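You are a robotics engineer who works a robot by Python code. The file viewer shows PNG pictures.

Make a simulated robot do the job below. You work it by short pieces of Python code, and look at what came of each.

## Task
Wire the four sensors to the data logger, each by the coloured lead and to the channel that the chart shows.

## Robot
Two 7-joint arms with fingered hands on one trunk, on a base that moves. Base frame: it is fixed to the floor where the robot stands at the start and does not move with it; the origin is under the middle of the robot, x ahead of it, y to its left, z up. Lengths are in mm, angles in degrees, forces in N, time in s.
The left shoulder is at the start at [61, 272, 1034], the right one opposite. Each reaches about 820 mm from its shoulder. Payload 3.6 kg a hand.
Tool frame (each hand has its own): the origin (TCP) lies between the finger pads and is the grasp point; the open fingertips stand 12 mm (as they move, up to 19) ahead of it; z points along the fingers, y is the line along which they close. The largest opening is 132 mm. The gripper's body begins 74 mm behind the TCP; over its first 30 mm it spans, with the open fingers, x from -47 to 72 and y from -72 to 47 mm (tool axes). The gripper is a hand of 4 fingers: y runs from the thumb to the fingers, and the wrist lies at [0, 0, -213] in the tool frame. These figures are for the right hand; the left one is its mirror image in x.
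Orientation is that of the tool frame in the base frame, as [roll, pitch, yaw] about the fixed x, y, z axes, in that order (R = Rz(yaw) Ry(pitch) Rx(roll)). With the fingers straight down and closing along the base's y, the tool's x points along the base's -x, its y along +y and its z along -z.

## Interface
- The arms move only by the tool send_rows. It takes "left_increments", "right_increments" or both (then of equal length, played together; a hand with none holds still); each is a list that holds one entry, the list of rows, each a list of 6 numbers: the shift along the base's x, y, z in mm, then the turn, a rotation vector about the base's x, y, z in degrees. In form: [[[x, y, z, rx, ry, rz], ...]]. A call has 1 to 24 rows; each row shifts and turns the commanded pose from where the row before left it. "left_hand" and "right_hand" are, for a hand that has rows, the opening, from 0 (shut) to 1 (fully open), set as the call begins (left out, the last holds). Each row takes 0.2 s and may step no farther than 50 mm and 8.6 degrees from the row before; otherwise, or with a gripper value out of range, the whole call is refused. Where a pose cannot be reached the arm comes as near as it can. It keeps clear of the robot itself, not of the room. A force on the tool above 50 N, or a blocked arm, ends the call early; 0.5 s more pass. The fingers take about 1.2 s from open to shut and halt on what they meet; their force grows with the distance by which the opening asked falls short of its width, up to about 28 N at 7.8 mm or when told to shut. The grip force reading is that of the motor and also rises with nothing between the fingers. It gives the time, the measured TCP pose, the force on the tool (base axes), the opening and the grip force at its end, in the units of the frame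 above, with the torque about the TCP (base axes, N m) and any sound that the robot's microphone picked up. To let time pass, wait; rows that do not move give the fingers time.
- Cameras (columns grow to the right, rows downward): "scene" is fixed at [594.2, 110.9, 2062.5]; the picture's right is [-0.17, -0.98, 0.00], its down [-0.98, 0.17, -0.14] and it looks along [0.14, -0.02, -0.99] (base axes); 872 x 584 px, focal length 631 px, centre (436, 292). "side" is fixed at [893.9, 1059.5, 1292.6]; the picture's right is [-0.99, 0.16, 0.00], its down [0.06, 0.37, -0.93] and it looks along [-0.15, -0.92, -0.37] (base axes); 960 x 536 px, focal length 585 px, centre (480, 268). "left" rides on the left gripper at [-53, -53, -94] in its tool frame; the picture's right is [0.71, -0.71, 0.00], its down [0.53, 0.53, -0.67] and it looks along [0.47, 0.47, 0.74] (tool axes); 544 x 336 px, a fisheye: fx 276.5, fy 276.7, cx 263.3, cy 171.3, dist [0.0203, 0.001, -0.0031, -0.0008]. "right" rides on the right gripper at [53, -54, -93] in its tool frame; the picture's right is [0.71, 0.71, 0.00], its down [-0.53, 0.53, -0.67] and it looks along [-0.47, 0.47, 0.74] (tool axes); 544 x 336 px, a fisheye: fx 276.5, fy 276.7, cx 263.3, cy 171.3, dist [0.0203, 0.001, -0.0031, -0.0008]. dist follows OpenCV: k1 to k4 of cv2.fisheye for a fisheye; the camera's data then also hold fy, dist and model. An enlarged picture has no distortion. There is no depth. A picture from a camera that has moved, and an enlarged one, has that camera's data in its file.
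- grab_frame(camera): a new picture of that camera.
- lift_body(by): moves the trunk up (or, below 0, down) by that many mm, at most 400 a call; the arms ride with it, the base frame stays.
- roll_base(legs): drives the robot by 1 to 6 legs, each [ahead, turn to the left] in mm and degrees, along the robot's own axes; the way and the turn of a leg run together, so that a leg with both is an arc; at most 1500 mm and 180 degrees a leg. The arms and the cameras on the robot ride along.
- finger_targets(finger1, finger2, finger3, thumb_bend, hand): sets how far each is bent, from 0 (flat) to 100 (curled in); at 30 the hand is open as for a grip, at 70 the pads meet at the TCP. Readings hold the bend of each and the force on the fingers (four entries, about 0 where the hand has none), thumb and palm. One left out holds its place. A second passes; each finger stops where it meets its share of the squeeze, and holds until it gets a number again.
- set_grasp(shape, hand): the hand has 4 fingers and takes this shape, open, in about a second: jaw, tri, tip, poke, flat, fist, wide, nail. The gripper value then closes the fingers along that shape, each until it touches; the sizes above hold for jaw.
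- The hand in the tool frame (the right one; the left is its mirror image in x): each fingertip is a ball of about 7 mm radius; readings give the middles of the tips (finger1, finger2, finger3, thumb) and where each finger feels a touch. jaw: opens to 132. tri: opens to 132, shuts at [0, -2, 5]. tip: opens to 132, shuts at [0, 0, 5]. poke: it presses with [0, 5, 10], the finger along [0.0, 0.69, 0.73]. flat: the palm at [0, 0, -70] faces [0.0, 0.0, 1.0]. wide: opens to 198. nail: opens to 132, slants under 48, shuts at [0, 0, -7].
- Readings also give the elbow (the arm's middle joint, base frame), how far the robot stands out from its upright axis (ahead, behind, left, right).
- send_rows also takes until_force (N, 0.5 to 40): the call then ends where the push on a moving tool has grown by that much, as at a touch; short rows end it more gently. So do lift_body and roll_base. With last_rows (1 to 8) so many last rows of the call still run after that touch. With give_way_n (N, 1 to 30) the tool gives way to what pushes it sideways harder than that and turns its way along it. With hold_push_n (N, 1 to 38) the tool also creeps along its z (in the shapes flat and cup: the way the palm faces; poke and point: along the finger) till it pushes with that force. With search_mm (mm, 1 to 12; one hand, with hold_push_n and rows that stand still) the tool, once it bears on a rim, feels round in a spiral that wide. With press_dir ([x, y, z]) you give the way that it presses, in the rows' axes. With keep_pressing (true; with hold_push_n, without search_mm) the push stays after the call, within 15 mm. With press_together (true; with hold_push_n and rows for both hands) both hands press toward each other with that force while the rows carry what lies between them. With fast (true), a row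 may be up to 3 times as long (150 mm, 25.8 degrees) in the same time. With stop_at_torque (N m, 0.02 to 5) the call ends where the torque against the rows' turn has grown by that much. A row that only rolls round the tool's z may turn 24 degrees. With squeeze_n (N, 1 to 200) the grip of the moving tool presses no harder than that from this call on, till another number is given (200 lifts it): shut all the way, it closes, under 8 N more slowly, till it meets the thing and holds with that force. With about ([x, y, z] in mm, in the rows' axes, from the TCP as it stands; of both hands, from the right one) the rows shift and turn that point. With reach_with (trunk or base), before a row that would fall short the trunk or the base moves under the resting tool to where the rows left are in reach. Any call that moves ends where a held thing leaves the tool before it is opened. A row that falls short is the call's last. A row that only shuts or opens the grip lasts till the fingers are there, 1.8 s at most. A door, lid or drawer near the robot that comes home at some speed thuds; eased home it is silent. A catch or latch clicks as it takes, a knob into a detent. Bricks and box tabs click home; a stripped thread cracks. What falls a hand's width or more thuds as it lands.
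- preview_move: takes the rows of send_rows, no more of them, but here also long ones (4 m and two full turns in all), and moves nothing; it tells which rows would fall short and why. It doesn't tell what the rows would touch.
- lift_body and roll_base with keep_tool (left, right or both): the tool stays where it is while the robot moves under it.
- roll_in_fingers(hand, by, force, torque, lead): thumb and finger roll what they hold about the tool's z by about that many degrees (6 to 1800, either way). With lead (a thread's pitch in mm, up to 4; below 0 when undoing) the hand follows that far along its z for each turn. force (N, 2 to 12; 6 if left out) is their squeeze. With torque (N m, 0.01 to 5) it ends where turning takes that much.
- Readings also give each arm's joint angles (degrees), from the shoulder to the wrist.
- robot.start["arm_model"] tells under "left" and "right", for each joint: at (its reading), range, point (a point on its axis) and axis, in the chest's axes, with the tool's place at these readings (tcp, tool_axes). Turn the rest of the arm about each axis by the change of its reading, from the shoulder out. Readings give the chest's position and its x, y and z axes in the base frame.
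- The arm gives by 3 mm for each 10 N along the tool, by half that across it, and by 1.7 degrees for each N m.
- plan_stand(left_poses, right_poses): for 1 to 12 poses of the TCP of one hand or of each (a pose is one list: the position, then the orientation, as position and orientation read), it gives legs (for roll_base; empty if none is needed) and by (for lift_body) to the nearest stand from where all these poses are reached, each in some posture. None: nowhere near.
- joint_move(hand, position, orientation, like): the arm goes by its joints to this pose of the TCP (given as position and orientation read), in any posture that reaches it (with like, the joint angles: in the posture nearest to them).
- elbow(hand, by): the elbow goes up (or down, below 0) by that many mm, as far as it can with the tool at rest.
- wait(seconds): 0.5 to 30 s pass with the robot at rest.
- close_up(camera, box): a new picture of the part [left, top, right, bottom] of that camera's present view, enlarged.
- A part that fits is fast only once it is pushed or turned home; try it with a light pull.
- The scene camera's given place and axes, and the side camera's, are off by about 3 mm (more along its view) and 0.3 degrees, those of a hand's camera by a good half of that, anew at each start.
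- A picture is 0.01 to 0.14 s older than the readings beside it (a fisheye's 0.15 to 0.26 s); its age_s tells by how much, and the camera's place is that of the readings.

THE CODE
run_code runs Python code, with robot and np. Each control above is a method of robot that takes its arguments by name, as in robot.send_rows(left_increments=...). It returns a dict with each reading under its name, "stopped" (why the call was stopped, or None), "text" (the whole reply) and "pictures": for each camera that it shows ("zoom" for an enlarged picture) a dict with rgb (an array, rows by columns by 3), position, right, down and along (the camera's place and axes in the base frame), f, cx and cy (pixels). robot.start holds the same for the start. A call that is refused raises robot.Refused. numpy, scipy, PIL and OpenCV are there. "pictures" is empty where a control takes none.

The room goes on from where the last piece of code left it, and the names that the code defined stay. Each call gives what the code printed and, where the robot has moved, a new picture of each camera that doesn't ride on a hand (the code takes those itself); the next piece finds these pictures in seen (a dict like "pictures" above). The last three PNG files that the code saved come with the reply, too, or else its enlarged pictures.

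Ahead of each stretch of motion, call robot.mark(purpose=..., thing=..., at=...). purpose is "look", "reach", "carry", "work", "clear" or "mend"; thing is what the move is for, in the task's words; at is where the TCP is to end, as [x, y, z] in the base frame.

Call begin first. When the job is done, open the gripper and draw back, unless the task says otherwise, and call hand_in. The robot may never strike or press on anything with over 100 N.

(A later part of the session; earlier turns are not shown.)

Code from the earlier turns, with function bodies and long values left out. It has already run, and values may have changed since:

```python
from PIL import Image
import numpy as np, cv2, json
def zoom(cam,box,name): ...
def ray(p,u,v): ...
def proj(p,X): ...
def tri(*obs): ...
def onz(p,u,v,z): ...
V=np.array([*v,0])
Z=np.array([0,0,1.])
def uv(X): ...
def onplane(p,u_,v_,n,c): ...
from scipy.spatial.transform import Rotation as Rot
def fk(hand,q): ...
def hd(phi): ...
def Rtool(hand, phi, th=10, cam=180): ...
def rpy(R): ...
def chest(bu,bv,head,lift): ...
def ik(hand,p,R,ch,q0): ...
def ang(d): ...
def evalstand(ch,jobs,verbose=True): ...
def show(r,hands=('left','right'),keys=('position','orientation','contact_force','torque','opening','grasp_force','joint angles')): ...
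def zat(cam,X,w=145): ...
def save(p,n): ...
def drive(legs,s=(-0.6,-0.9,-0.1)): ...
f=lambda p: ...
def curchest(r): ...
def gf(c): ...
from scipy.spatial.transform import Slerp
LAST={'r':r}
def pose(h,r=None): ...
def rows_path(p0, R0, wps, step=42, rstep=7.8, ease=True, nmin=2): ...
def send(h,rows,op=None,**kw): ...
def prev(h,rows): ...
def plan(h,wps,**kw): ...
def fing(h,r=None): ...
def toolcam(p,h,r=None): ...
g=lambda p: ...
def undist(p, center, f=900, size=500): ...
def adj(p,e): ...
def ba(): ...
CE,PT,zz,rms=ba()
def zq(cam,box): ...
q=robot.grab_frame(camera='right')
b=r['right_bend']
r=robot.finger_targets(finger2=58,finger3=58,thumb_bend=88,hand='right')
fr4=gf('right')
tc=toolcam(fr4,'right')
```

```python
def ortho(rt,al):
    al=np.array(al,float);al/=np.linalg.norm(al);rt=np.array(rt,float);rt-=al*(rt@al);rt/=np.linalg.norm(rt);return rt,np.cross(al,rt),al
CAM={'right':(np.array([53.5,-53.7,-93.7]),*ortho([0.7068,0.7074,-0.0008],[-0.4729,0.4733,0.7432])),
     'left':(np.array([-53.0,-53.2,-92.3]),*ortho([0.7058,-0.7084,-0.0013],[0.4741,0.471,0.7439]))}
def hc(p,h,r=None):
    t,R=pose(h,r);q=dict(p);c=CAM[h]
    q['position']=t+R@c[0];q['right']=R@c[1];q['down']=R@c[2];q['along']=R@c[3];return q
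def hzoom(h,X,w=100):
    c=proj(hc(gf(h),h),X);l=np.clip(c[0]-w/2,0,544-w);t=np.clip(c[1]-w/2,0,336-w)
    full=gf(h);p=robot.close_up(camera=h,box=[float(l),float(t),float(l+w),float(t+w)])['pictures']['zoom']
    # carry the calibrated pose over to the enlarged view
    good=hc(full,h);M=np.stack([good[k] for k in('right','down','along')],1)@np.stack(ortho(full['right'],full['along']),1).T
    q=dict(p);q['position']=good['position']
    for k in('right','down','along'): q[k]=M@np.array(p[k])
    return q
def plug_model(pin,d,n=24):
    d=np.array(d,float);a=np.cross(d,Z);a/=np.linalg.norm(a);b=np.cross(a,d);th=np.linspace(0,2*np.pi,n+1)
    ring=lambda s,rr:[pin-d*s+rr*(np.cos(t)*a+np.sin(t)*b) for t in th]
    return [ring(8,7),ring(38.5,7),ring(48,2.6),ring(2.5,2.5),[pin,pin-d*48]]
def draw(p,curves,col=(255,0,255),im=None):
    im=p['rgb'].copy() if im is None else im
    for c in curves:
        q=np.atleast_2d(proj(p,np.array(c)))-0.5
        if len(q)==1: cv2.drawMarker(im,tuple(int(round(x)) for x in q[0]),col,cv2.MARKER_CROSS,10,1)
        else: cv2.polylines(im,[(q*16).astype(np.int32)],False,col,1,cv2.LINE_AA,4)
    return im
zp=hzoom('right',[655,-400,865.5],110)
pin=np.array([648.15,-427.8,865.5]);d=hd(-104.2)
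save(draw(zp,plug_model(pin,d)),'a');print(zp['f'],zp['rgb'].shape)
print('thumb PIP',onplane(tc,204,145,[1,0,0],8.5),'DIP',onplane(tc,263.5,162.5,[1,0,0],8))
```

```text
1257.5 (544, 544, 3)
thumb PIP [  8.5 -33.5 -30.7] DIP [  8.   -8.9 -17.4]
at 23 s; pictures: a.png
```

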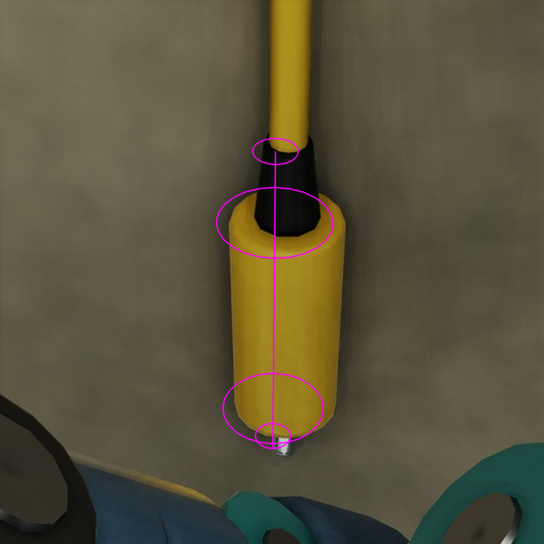

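```python
TH=18
PINCH={'right':np.array([-10.15,10.15,5.]),'left':np.array([-10.15,-10.15,5.])}
pin=np.array([649.7,-428.2,865.5]);phi=-104.6
Q=pin-29*hd(phi)+Z*0.7;Rg=Rtool('right',phi,TH);tg=Q-Rg@PINCH['right']
robot.mark(purpose='reach',thing='yellow lead, right plug',at=tg.round(0).tolist())
rows=plan('right',[(tg+Z*14,Rg),(tg,Rg)],step=9,rstep=2.5)
print(len(rows),tg)
r=send('right',rows,until_force=3)
show(r,('right',));fing('right')
t,R=pose('right');print('pinch',t+R@PINCH['right'],Q)
save(zat('side',Q+Z*20,160),'c');save(hzoom('right',Q,160),'b')
```

```text
7 [ 660.84 -385.43  866.52]
t 26.0 stopped stopped in row 7 (right hand): the force on the tool changed by as much as was asked; the commanded pose now lies on the row's line, as far along as the tool got
  right position [659.0, -385.3, 867.6]; orientation [167.1, 12.6, 28.9]; contact_force [-0.1, 0.2, 2.2]; torque [-0.04, 0.02, -0.02]; opening 20.9; grasp_force 1.1; joint angles [54.3, 66.5, -83.3, 71.3, 72.1, -61.6, 64.2]
  tips [[-16.6, -0.4, -40.3], [0.0, 28.1, 4.9], [-28.0, 0.8, 5.1], [0.0, 12.1, -12.5]] bend [100.0, 58.0, 57.0, 87.0] ff [0.1, 0.2, 2.2, 0.0, 0.0, 0.0] [('right_touch', [None, None, [-27.3, -3.8, 13.6], None])]
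pinch [ 655.15 -400.    867.27] [ 657.01 -400.14  866.2 ]
at 26 s; pictures: scene, side, c.png, b.png
```

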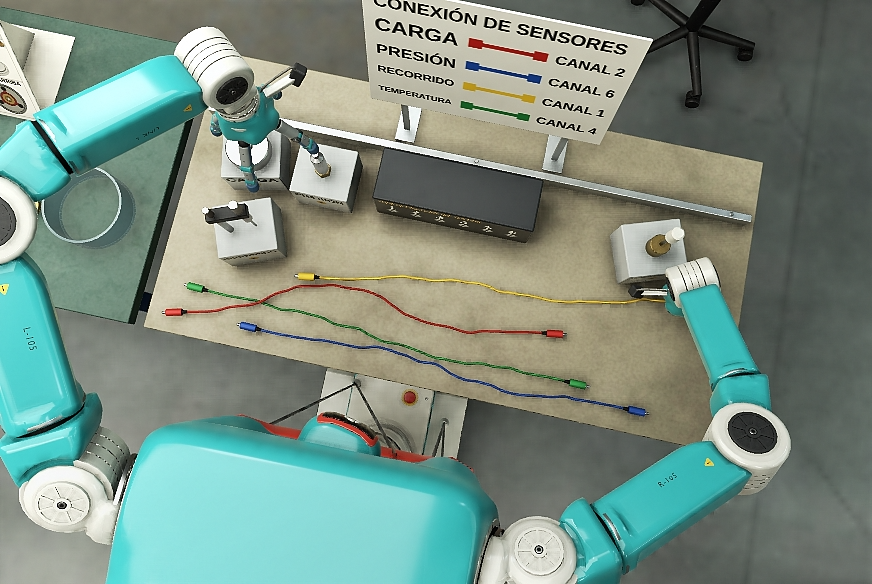

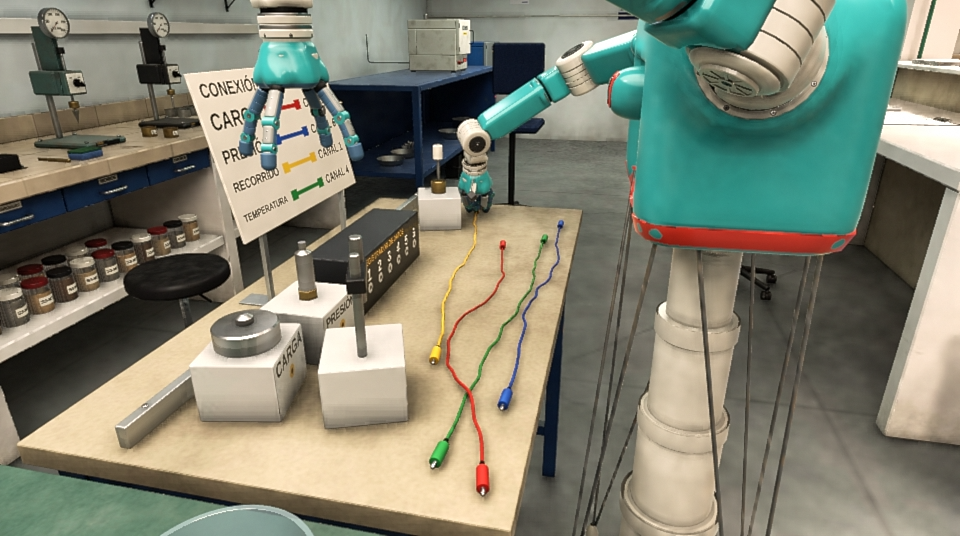

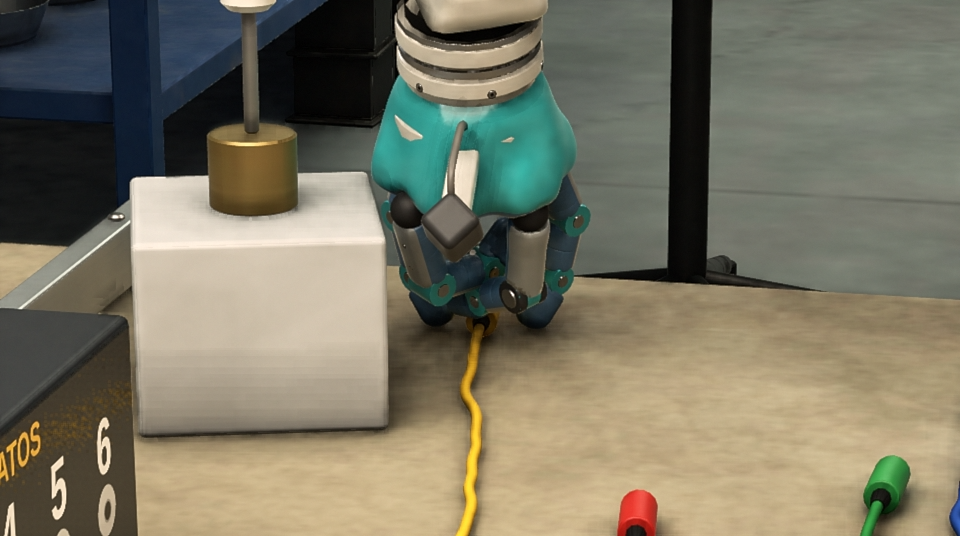

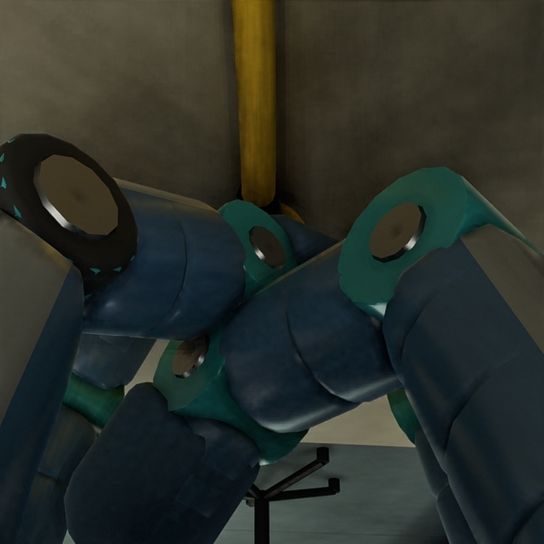

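```python
print('table touch',t+R@np.array(r['right_touch'][2]))
zp=hzoom('right',Q,160)
lat=np.cross(Z,hd(phi))
for q_ in [(258,200),(254,20)]:
    X=onz(zp,*q_,865);print(X,'lat off',(X-t)@lat,'along',(X-t)@hd(phi))
robot.mark(purpose='reach',thing='yellow lead, right plug',at=t.round(0).tolist())
r=robot.finger_targets(finger2=70,finger3=70,hand='right');LAST['r']=r
show(r,('right',));fing('right')
save(zat('side',Q+Z*20,160),'c');save(hzoom('right',Q,160),'b')
```

```text
table touch [ 632.66 -399.08  859.79]
[ 659.6 -383.   865. ] lat off 0.0008659783300408272 along -2.376972707054419
[ 667.4 -351.5  865. ] lat off -0.3911872765687025 along -34.82595257153279
t 27.2 stopped None
  right position [661.6, -386.2, 872.4]; orientation [166.2, 12.3, 28.6]; contact_force [1.5, -1.9, 11.6]; torque [-0.25, -0.17, 0.0]; opening 19.7; grasp_force 5.7; joint angles [54.6, 67.0, -83.2, 72.0, 71.4, -61.6, 65.1]
  tips [[-16.8, -0.3, -40.2], [-0.4, 21.3, 9.9], [-20.7, 0.1, 6.6], [0.7, 14.6, -14.2]] bend [100.0, 59.0, 62.0, 90.0] ff [0.0, 11.3, 0.0, 0.1, 0.0, 0.0] [('right_touch', [None, [4.7, 21.9, 18.7], None, None])]
at 28 s; pictures: scene, side, c.png, b.png
```

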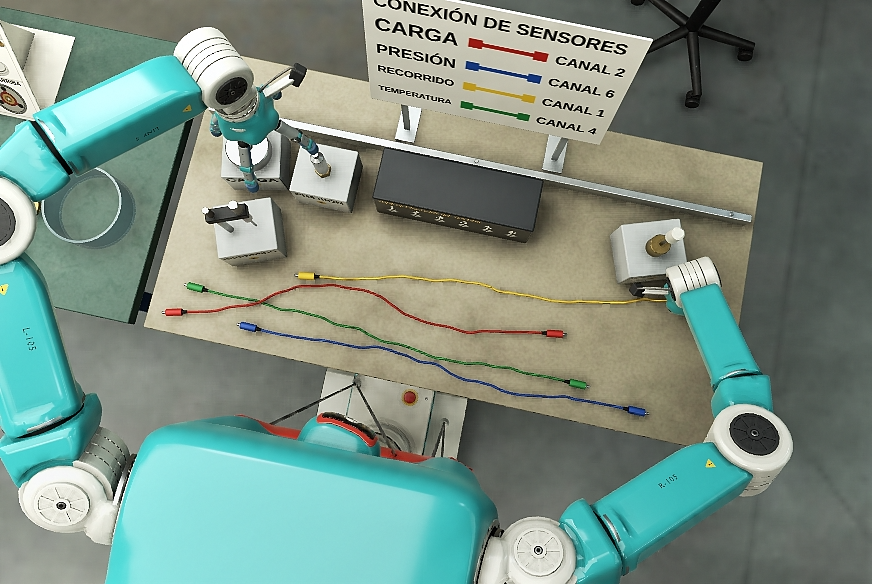

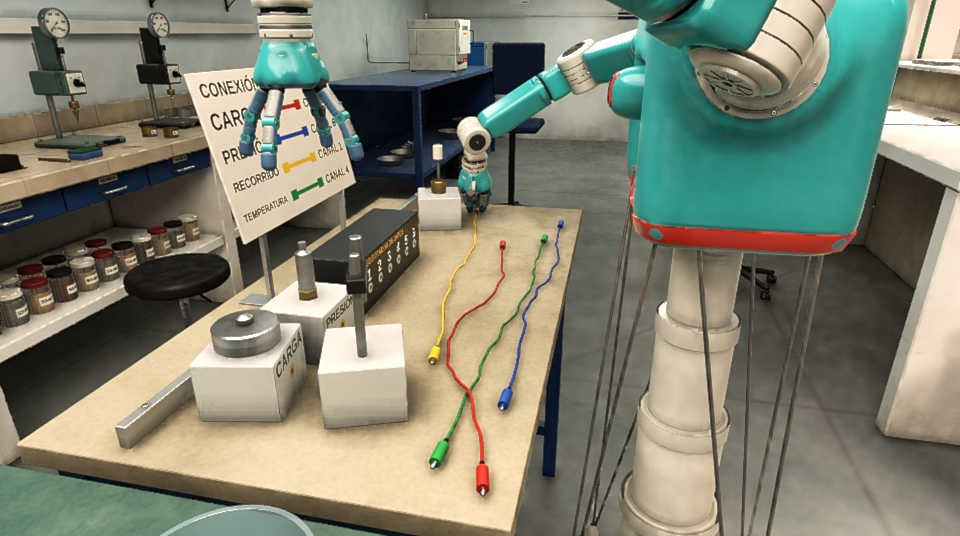

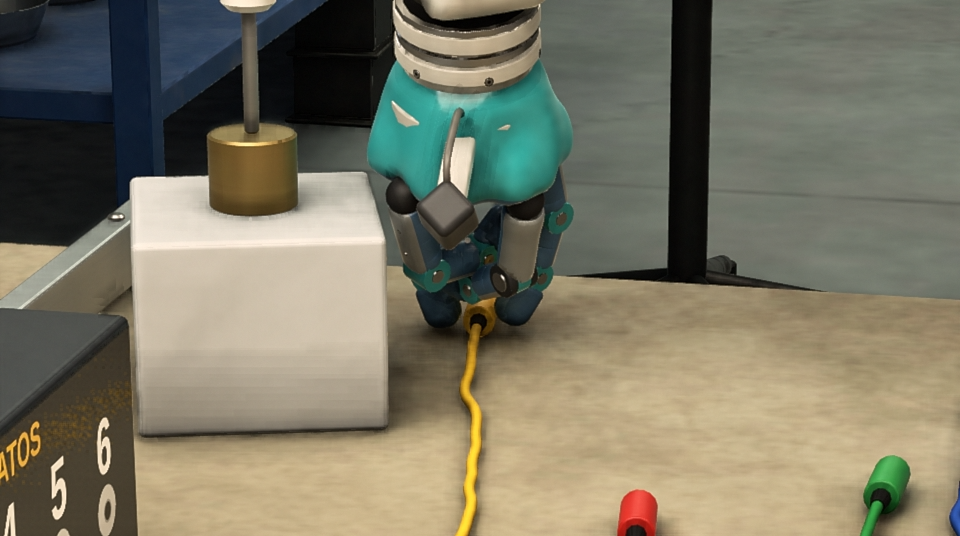

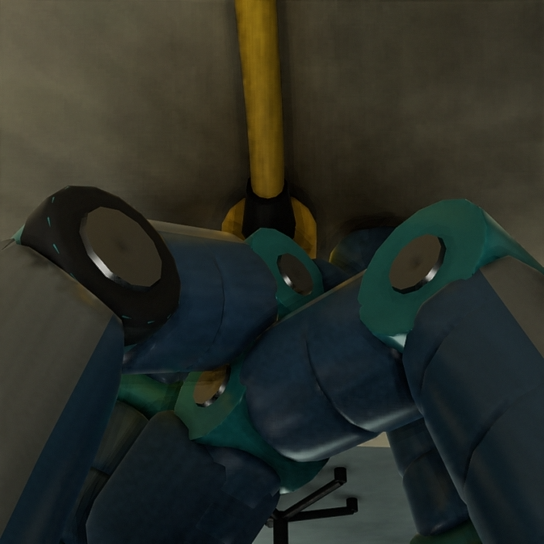

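```python
robot.mark(purpose='mend',thing='yellow lead, right plug',at=[659,-385,870])
r=robot.finger_targets(finger2=58,finger3=58,hand='right');LAST['r']=r
show(r,('right',),('position','contact_force'));fing('right')
r=send('right',[[0,0,2.8,0,0,0]])
show(r,('right',),('position','orientation','contact_force'));fing('right')
```

```text
t 28.9 stopped None
  right position [660.6, -385.7, 871.0]; contact_force [1.0, -0.6, 8.0]
  tips [[-18.0, 0.4, -41.4], [0.3, 27.4, 9.8], [-28.1, -0.9, 5.4], [0.7, 14.6, -14.2]] bend [100.0, 56.0, 57.0, 88.0] ff [0.0, 8.5, 0.1, 0.0, 0.0, 0.0] [('right_touch', [None, [4.2, 28.2, 17.7], None, None])]
t 29.6 stopped None
  right position [659.7, -384.6, 870.9]; orientation [166.6, 12.4, 28.8]; contact_force [0.9, 0.2, 3.1]
  tips [[-17.7, -0.5, -39.2], [0.0, 23.9, 9.1], [-28.1, -0.9, 5.4], [-0.5, 14.9, -14.7]] bend [100.0, 58.0, 57.0, 89.0] ff [0.0, 2.9, 0.0, 0.0, 0.1, 0.1] [('right_touch', [None, [3.8, 25.2, 17.3], None, None])]
at 30 s; pictures: scene, side
```

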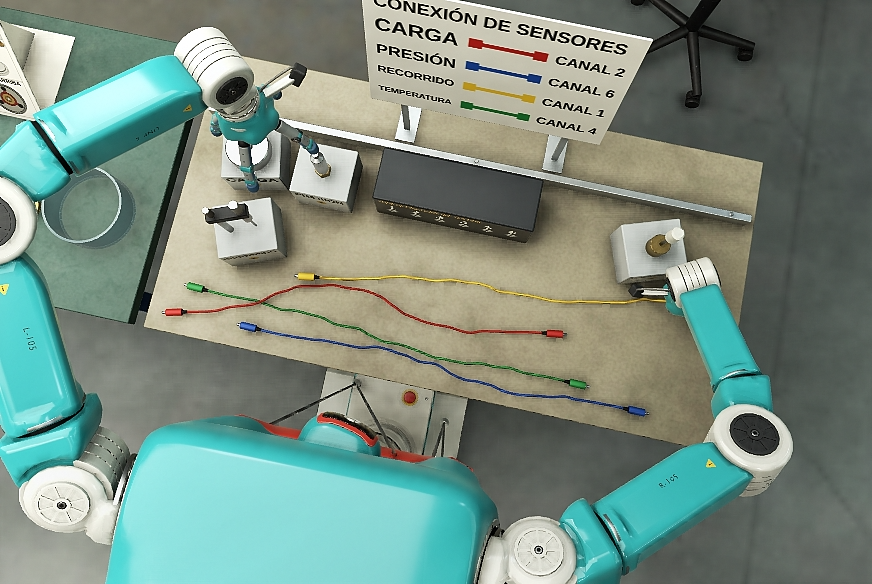

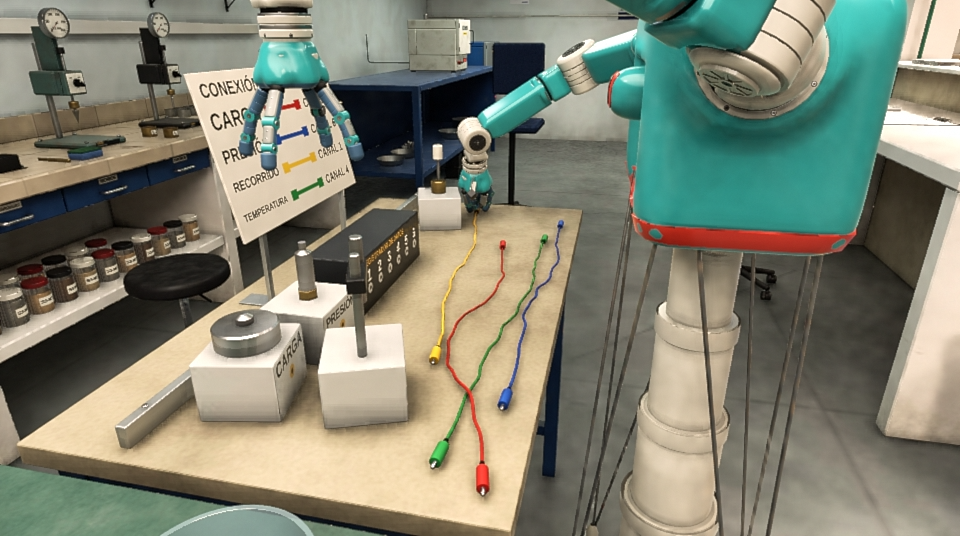

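```python
r=send('right',[[0,0,3,0,0,0],[0,0,0,0,0,0]])
show(r,('right',),('position','orientation','contact_force'));fing('right')
save(zat('side',Q+Z*20,160),'c');save(hzoom('right',Q,160),'b')
```

```text
t 30.5 stopped None
  right position [659.3, -385.2, 871.8]; orientation [167.0, 12.4, 28.9]; contact_force [0.0, 0.7, 0.1]
  tips [[-17.7, -0.5, -39.2], [0.1, 28.2, 5.8], [-28.1, -0.9, 5.4], [-0.5, 14.9, -14.7]] bend [100.0, 57.0, 57.0, 89.0] ff [0.0, 0.1, 0.0, 0.0, 0.0, 0.1] []
at 30 s; pictures: scene, side, c.png, b.png
```

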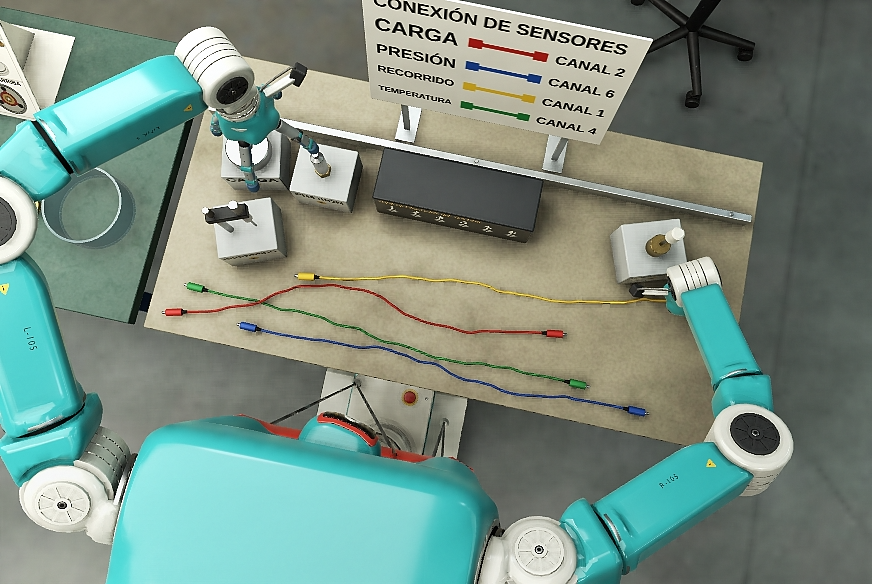

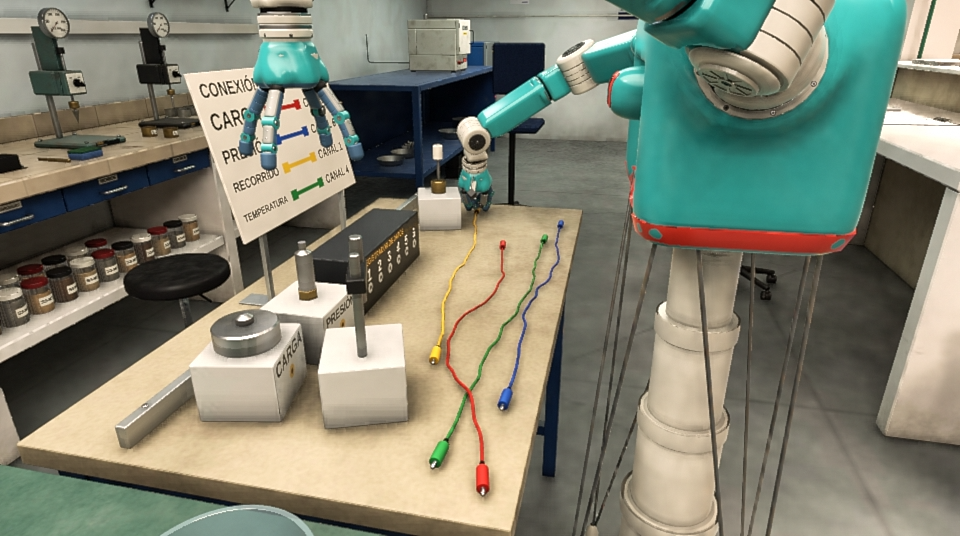

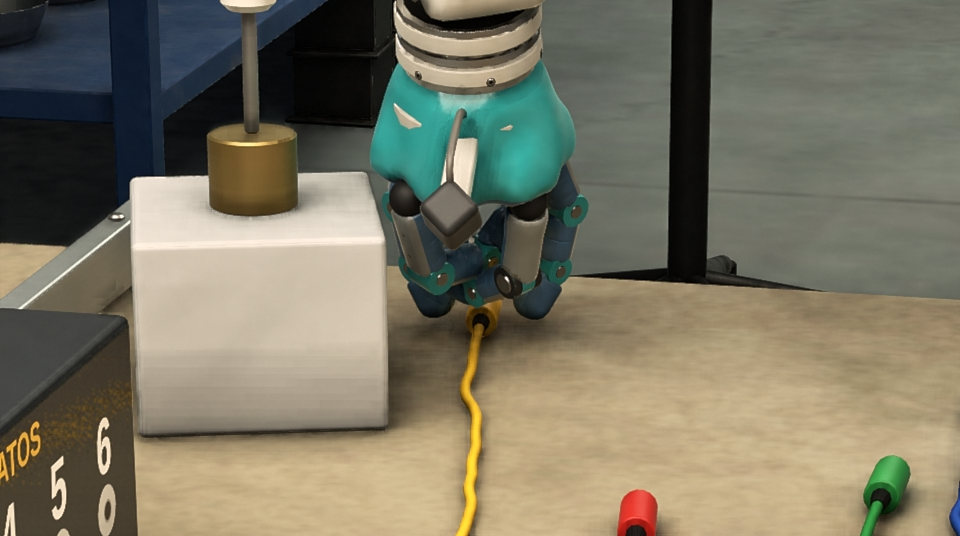

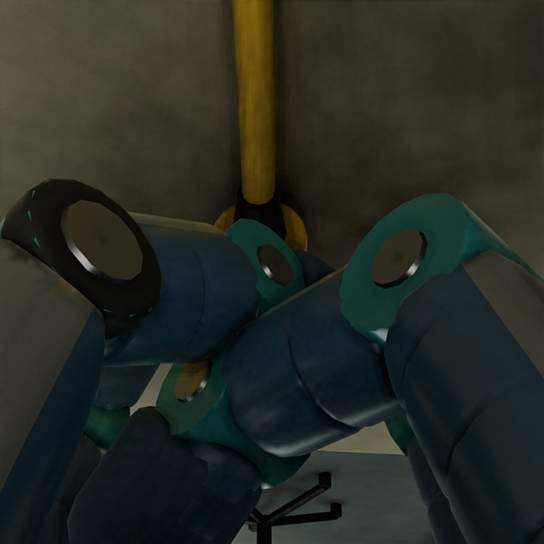

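```python
robot.mark(purpose='reach',thing='yellow lead, right plug',at=[659,-385,872])
r=robot.finger_targets(finger2=70,finger3=70,hand='right');LAST['r']=r
show(r,('right',));fing('right')
save(zat('side',Q+Z*20,160),'c');save(hzoom('right',Q,160),'b')
```

```text
t 31.6 stopped None
  right position [659.8, -385.6, 873.7]; orientation [166.9, 12.5, 28.8]; contact_force [-0.3, -0.8, 3.5]; torque [-0.04, 0.03, 0.0]; opening 19.6; grasp_force 6.9; joint angles [54.8, 67.2, -83.0, 72.3, 72.1, -62.3, 64.4]
  tips [[-17.7, -0.1, -40.4], [0.1, 16.1, 9.3], [-14.8, 0.0, 8.6], [-0.5, 14.9, -14.7]] bend [100.0, 63.0, 63.0, 89.0] ff [0.0, 6.7, 6.9, 0.0, 0.0, 0.0] [('right_touch', [None, [-3.3, 13.3, 10.6], [-12.6, 3.6, 10.2], None])]
at 32 s; pictures: scene, side, c.png, b.png
```

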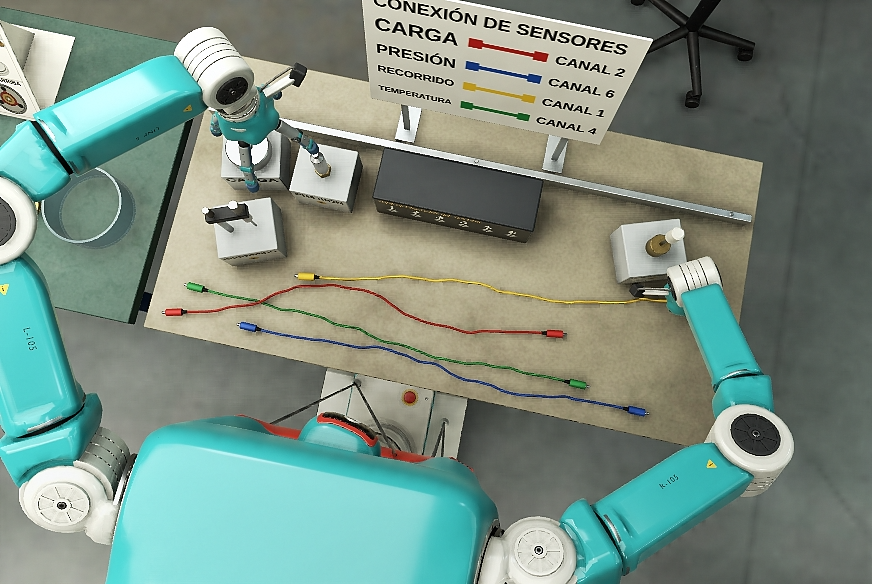

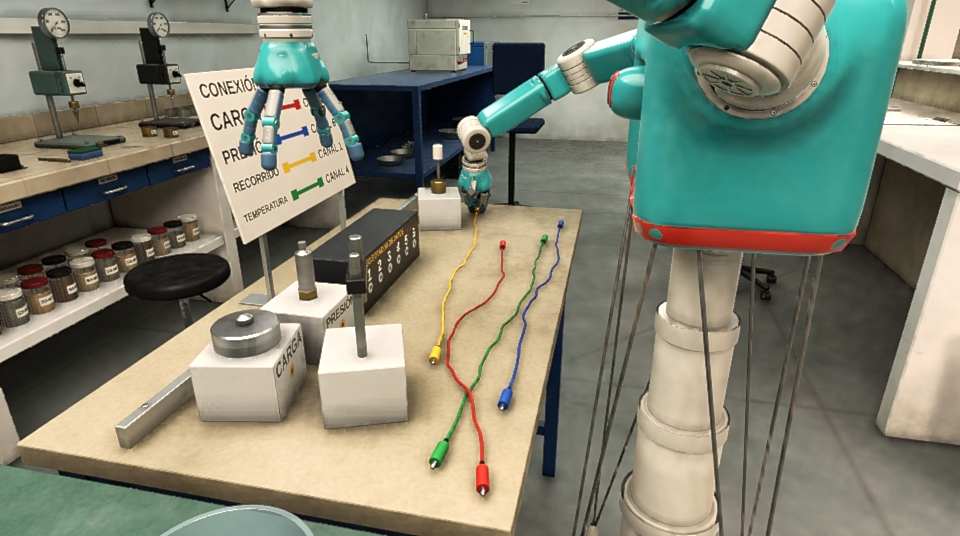

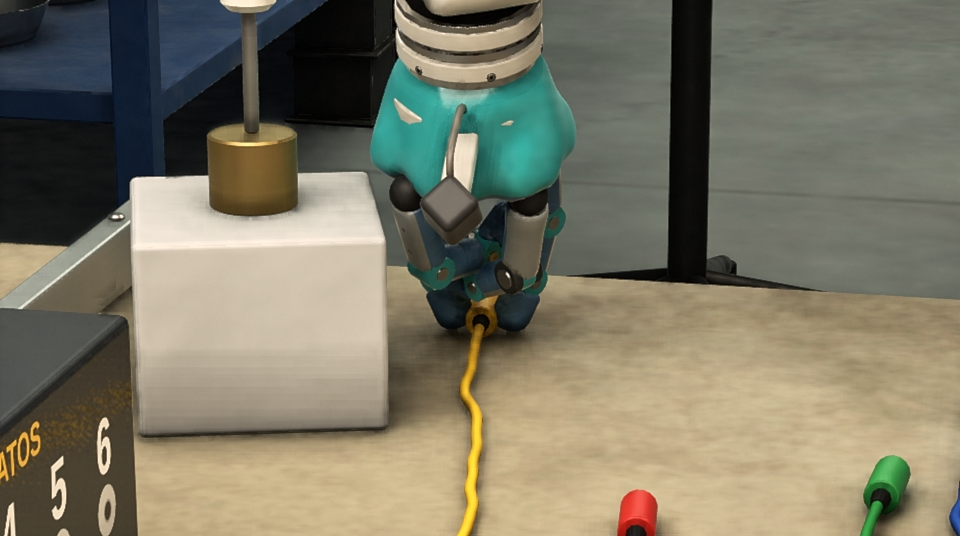

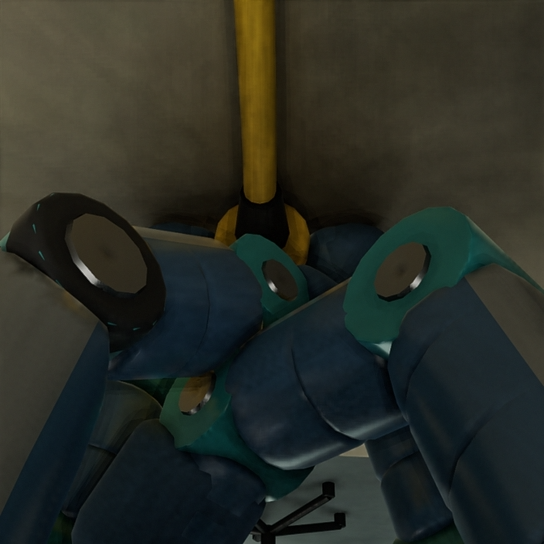

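```python
t,R=pose('right');tch=np.array([x for x in r['right_touch'] if x]);print('pinch world',t+R@tch.mean(0))
PINT=R.T@(pin-t);DT=R.T@hd(phi);print('pin in tool',PINT,DT)
robot.mark(purpose='carry',thing='yellow lead, right plug to channel 1',at=[870,158,905])
r=send('right',[[0,0,5,0,0,0],[-2,0,10,0,0,0],[-6,2,14,0,0,0],[-8,4,11,0,0,0]])
show(r,('right',));fing('right')
t,R=pose('right')
zs=zat('side',t,160);save(draw(zs,plug_model(t+R@PINT,R@DT)),'c');zp=hzoom('right',t+R@PINCH['right'],160);save(draw(zp,plug_model(t+R@PINT,R@DT)),'b')
```

```text
pinch world [ 656.54 -399.47  867.4 ]
pin in tool [-26.9   28.36  21.35] [-0.67  0.67  0.31]
t 32.9 stopped None
  right position [643.7, -378.0, 911.5]; orientation [166.9, 12.4, 28.9]; contact_force [-0.1, 0.4, -0.6]; torque [0.0, -0.02, 0.01]; opening 19.4; grasp_force 8.0; joint angles [56.0, 74.3, -81.8, 82.4, 72.2, -65.6, 66.8]
  tips [[-17.7, -0.1, -40.4], [0.1, 16.1, 9.3], [-14.8, 0.0, 8.6], [-0.5, 14.9, -14.7]] bend [100.0, 62.0, 63.0, 88.0] ff [0.0, 7.3, 7.2, 0.0, 0.1, 0.0] [('right_touch', [None, [-2.9, 12.8, 10.3], [-12.7, 2.7, 10.1], None])]
at 33 s; pictures: scene, side, c.png, b.png
```

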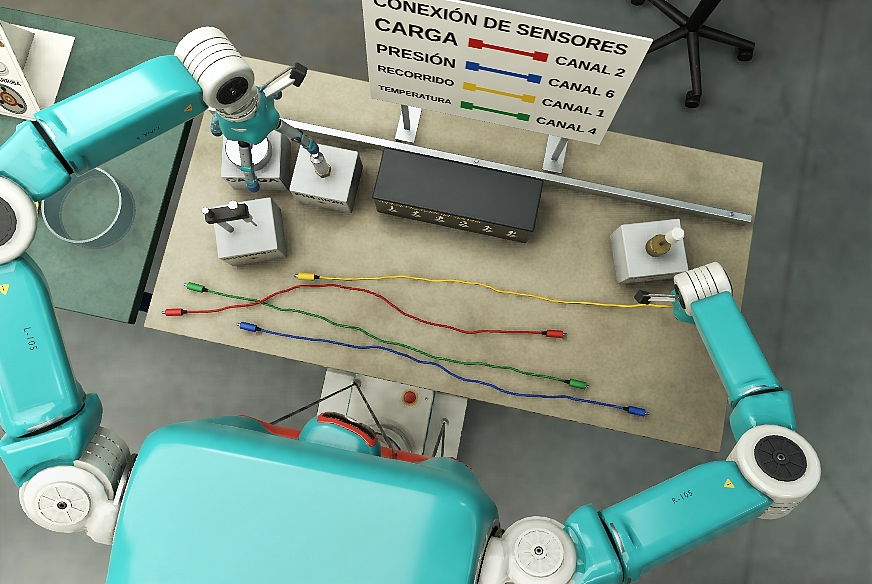

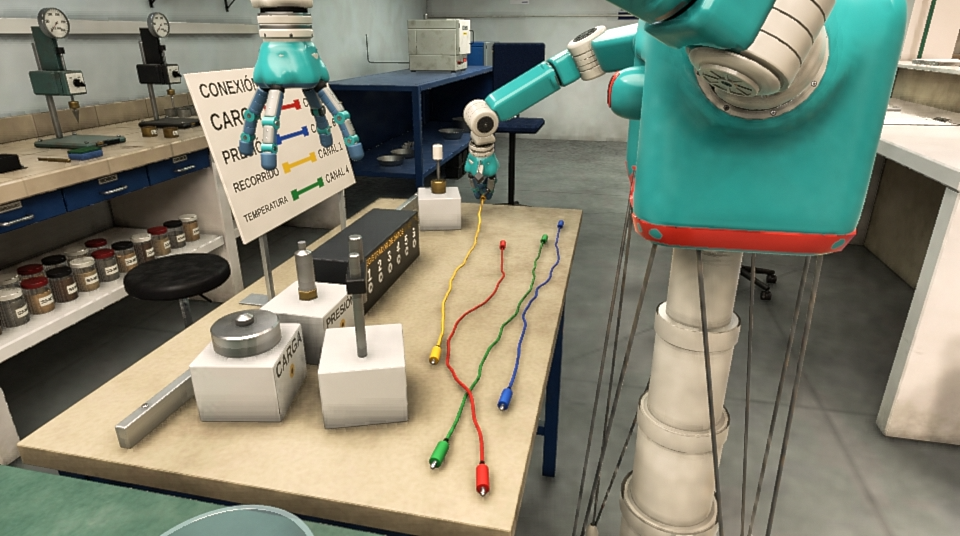

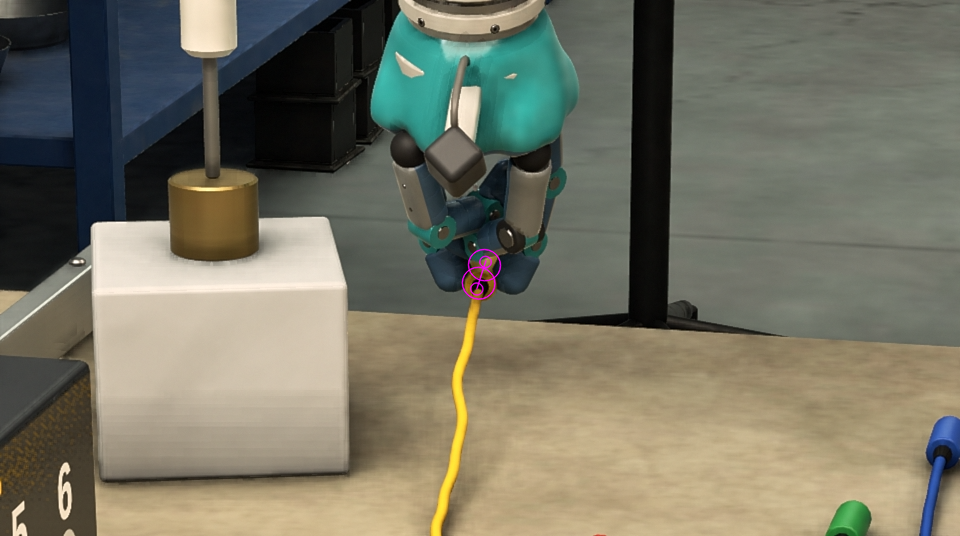

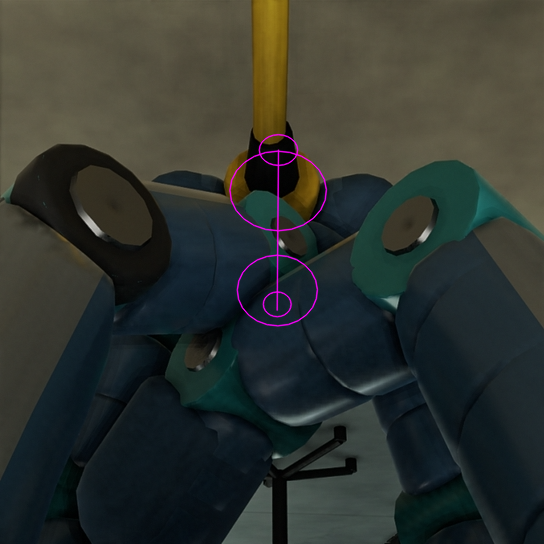

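```python
PH=-22.1
def slerp(Ra,Rb,f): return Slerp([0,1],Rot.from_matrix([Ra,Rb]))(f).as_matrix()
Ri=Rtool('right',PH,TH);sock=PT['ch1'].copy()
pre=sock-30*hd(PH)-Ri@PINT
t,R=pose('right')
rows=plan('right',[([645,-270,950],slerp(R,Ri,0.25)),([715,-40,960],slerp(R,Ri,0.75)),(pre-35*hd(PH)+Z*22-V*25,Ri),(pre,Ri)],step=36)
print(len(rows),pre);pv=prev('right',rows);print(pv)
if pv.startswith('every'):
    r=send('right',rows)
    show(r,('right',));fing('right')
    t,R=pose('right');M_=plug_model(t+R@PINT,R@DT)+[[sock]]
    zs=zat('side',sock-20*hd(PH),160);save(draw(zs,M_),'c');zp=hzoom('right',t+R@PINT,160);save(draw(zp,M_),'b');zc=zat('scene',sock-20*hd(PH));save(draw(zc,M_),'a')
```

```text
19 [855.27 163.59 906.05]
every row is in reach
right fingertips at the last pose, as now bent (base frame): [[850.0, 151.0, 950.0], [872.0, 168.0, 902.0], [863.0, 148.0, 902.0], [864.0, 170.0, 924.0]]
t 37.8 stopped None
  right position [855.5, 161.0, 907.2]; orientation [167.1, 12.8, 111.3]; contact_force [0.2, 0.0, 0.3]; torque [0.02, 0.0, 0.04]; opening 19.4; grasp_force 7.0; joint angles [74.0, 11.2, -86.2, 79.4, 56.1, -74.7, 45.4]
  tips [[-17.7, -0.1, -40.4], [0.1, 16.1, 9.3], [-14.8, 0.0, 8.6], [-0.5, 14.9, -14.7]] bend [100.0, 63.0, 63.0, 90.0] ff [0.0, 7.1, 7.2, 0.0, 0.0, 0.0] [('right_touch', [None, [-2.6, 13.2, 10.0], [-12.1, 3.0, 10.0], None])]
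at 38 s; pictures: scene, side, c.png, b.png, a.png
```

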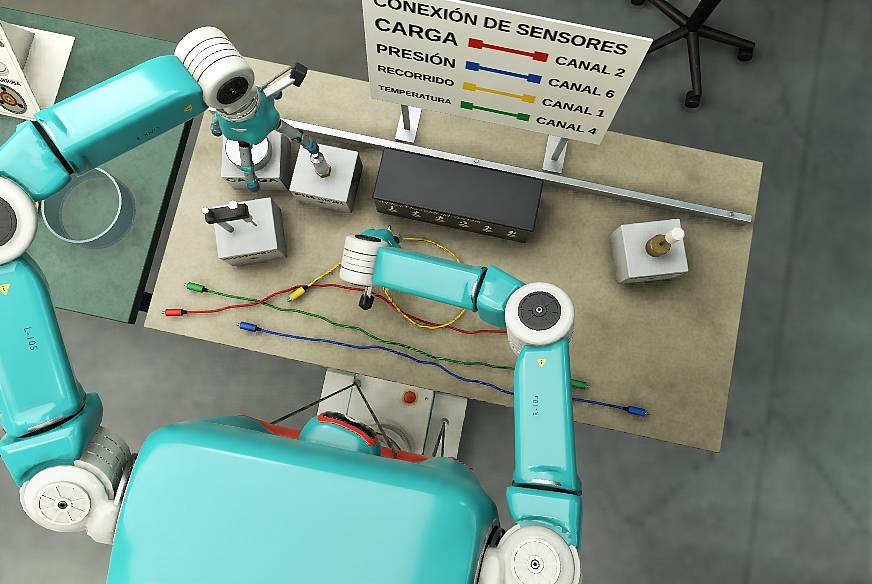

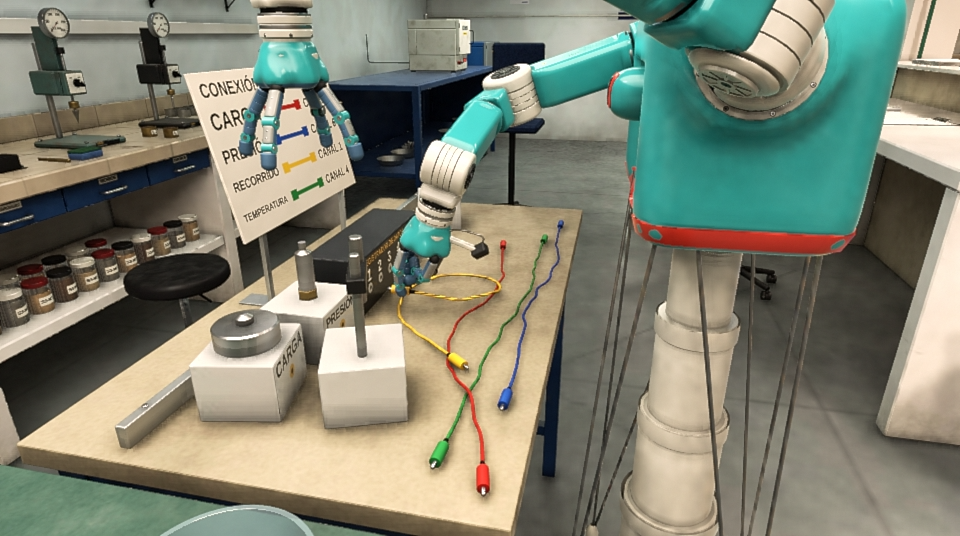

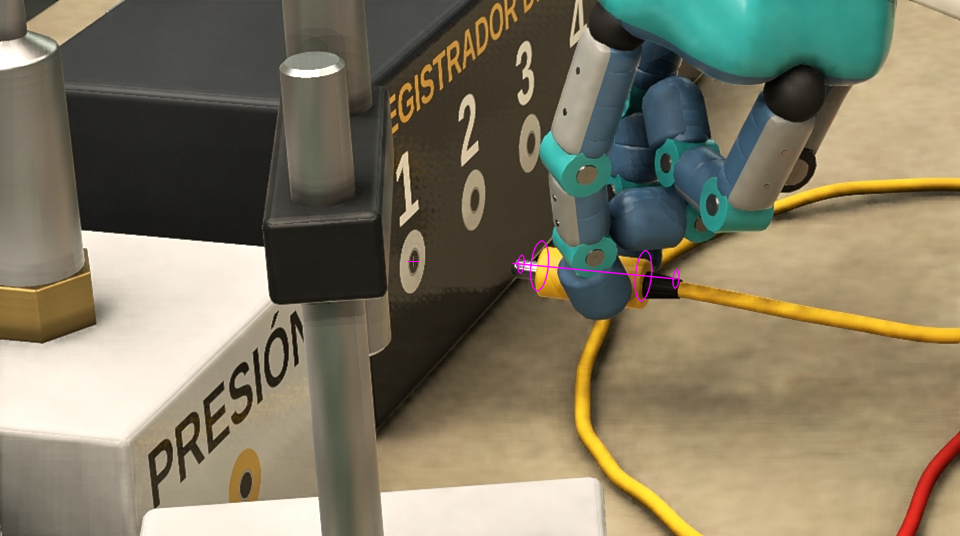

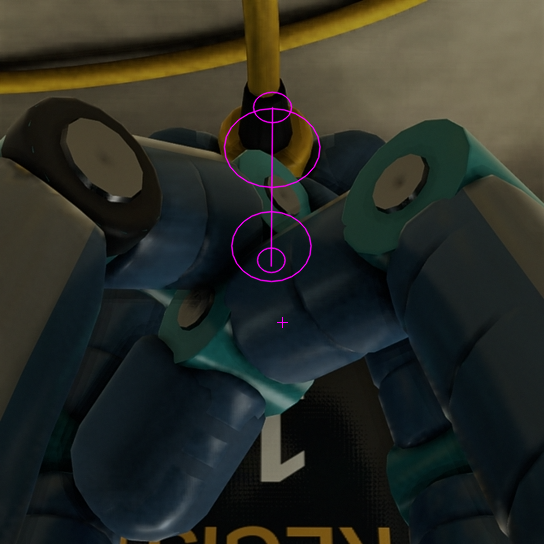

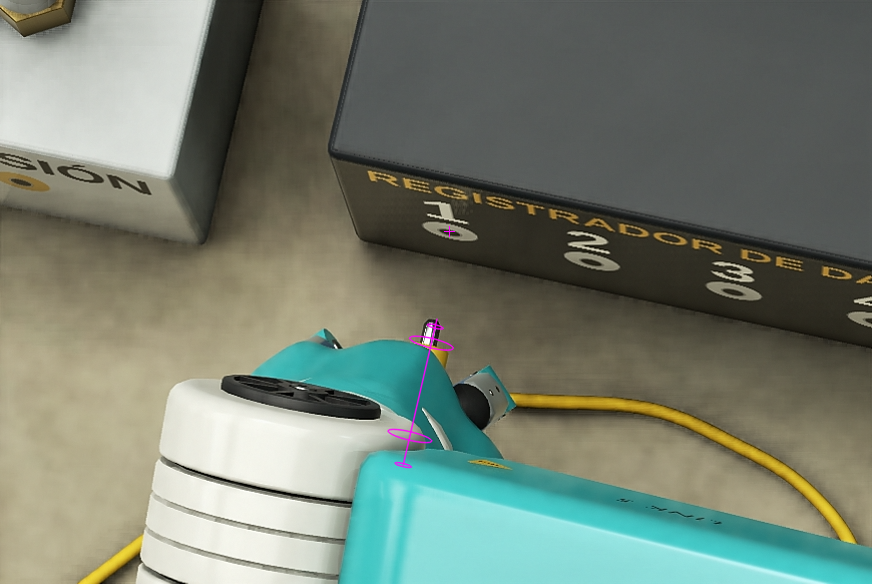

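```python
def crop(p,c,w,h,s):
    # magnified part of a picture, with its own camera data
    l=int(round(c[0]-w/2));t_=int(round(c[1]-h/2));H,W=p['rgb'].shape[:2];l=max(0,min(l,W-w));t_=max(0,min(t_,H-h))
    q=dict(p);q['rgb']=cv2.resize(p['rgb'][t_:t_+h,l:l+w],None,fx=s,fy=s,interpolation=cv2.INTER_CUBIC)
    q['f']=p['f']*s;q['cx']=(p['cx']-l)*s;q['cy']=(p['cy']-t_)*s;return q
def look(mid,ws=320,wc=200):
    zs=zat('side',mid,160);zc=zat('scene',mid)
    return crop(zs,proj(zs,mid),ws,ws//2,960/ws),crop(zc,proj(zc,mid),wc,wc*3//4,800/wc)
a_,b_=look(sock-38*hd(PH));save(a_,'a');save(b_,'b')
```

```text
at 38 s; pictures: a.png, b.png
```

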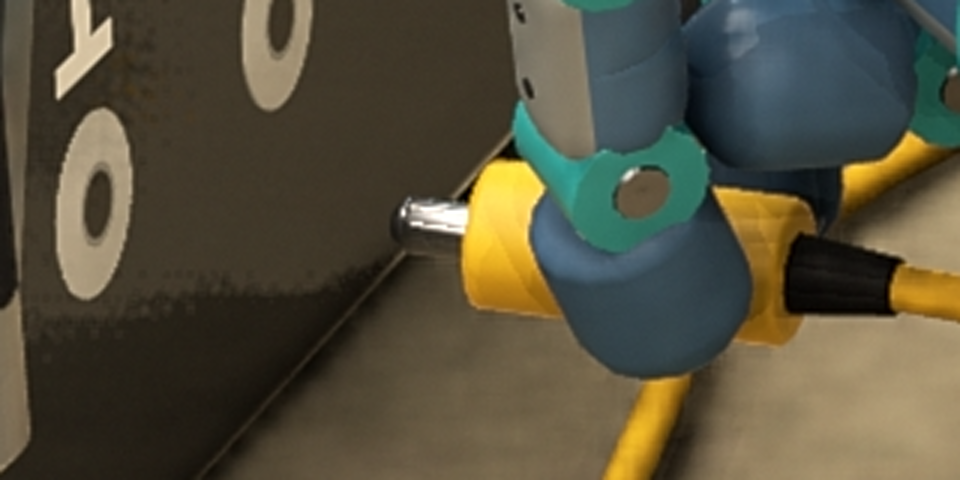

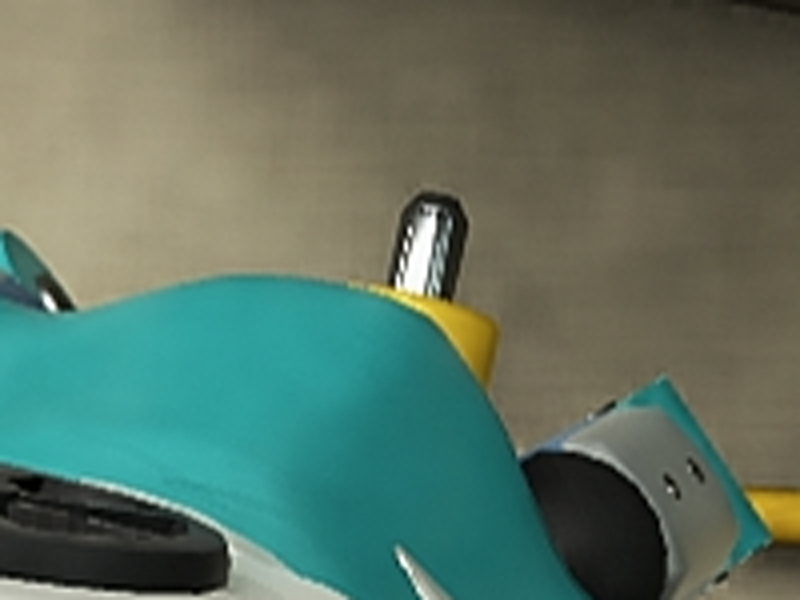

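```python
f_=hd(PH);l_=np.cross(Z,f_)
def rel(X,o): X=np.array(X)-o;return np.array([X@f_,X@l_,X[2]])
tipw,e=tri((a_,392,222),(b_,439,192));print('tip',rel(tipw,sock),e)
print('sock reproj',proj(a_,sock),proj(zc,sock))
sk,e=tri((a_,95,203),(zc,450,231));print('sock now',rel(sk,sock),e)
zp=hzoom('right',t+R@PINT,160)
re_,e=tri((a_,897,287),(zp,262.5,88));print('relief end',rel(re_,sock),e)
rb,e=tri((a_,795,272),(zp,265.5,141));print('body rear',rel(rb,sock),e)
for n_,X in(('re',re_),('rb',rb)):
    w=rel(tipw,X);print(n_,'len',np.linalg.norm(w),'yaw',np.degrees(np.arctan2(w[1],w[0])),'pitch',np.degrees(np.arctan2(w[2],w[0])))
w=rel(tipw,onz(b_,420,300,tipw[2]-0.5));print('pin yaw',np.degrees(np.arctan2(w[1],w[0])),w)
X=onplane(a_,897,287,l_,tipw@l_);w=rel(tipw,X);print('pitch if no yaw',np.degrees(np.arctan2(w[2],w[0])),w)
print('model tip',rel(t+R@PINT,sock))
```

```text
tip [-28.99  -1.19   0.48] [0.0, 0.0]
sock reproj [ 95.35 203.84] [449.75 231.55]
sock now [ 0.12 -0.06 -0.02] [0.0, 0.0]
relief end [-77.14  -3.8   -2.32] [0.3, 0.3]
body rear [-67.19  -3.32  -1.02] [0.9, 0.9]
re len 48.30828086363665 yaw 3.101504306263969 pitch 3.327650600593638
rb len 38.294255443865254 yaw 3.191543118343079 pitch 2.2483546030527553
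pin yaw 2.62342450106808 [8.69 0.4  0.5 ]
pitch if no yaw 2.0948333572367925 [49.21  0.02  1.8 ]
model tip [-28.8   -2.47   1.22]
at 38 s; pictures: 111_zoom.png
```

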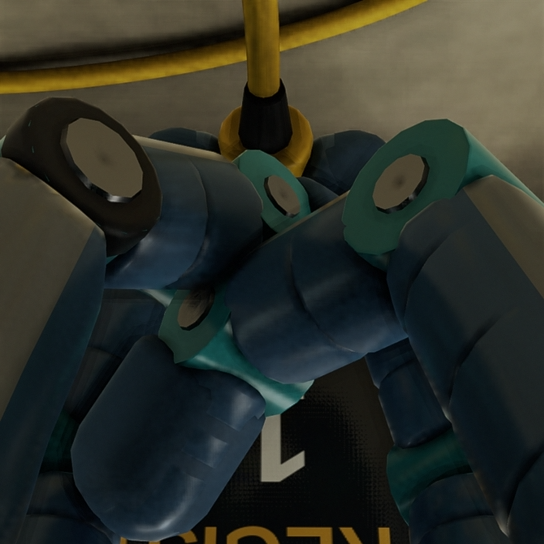

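```python
def nudge(h,shift,rv,about,n=3,**kw):
    # shift and turn a point that rides with the tool
    t,R=pose(h);w=np.ones(n)
    if n>=3: w[-1]=0.5
    w/=w.sum()
    rows=[np.r_[np.array(shift)*k,np.array(rv)*k].round(3).tolist() for k in w]
    return send(h,rows,about=(np.array(about)-t).round(2).tolist(),**kw)
robot.mark(purpose='carry',thing='yellow lead, right plug to channel 1',at=(t+37*f_).round(0).tolist())
r=nudge('right',25*f_+1.2*l_-0.5*Z,-1.5*Z+2.0*l_,tipw)
show(r,('right',));fing('right')
a_,b_=look(sock-16*f_,240,160);save(a_,'a');save(b_,'b')
print(proj(a_,sock),proj(b_,sock),proj(a_,sock-4*f_),proj(b_,sock-4*f_))
```

```text
t 38.9 stopped None
  right position [879.4, 154.6, 907.7]; orientation [169.0, 11.2, 110.2]; contact_force [-0.9, -0.6, 0.1]; torque [-0.01, 0.0, 0.01]; opening 19.5; grasp_force 6.9; joint angles [75.0, 9.2, -85.1, 70.6, 60.8, -72.7, 39.5]
  tips [[-17.7, -0.1, -40.4], [0.1, 16.1, 9.3], [-14.8, 0.0, 8.6], [-0.5, 14.9, -14.7]] bend [100.0, 63.0, 63.0, 90.0] ff [0.1, 7.1, 6.9, 0.0, 0.0, 0.0] [('right_touch', [None, [-3.3, 13.6, 9.9], [-11.9, 2.9, 10.2], None])]
[265.07 219.44] [456.73  57.76] [318.5 224.5] [442.84 117.86]
at 39 s; pictures: scene, side, a.png, b.png
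```

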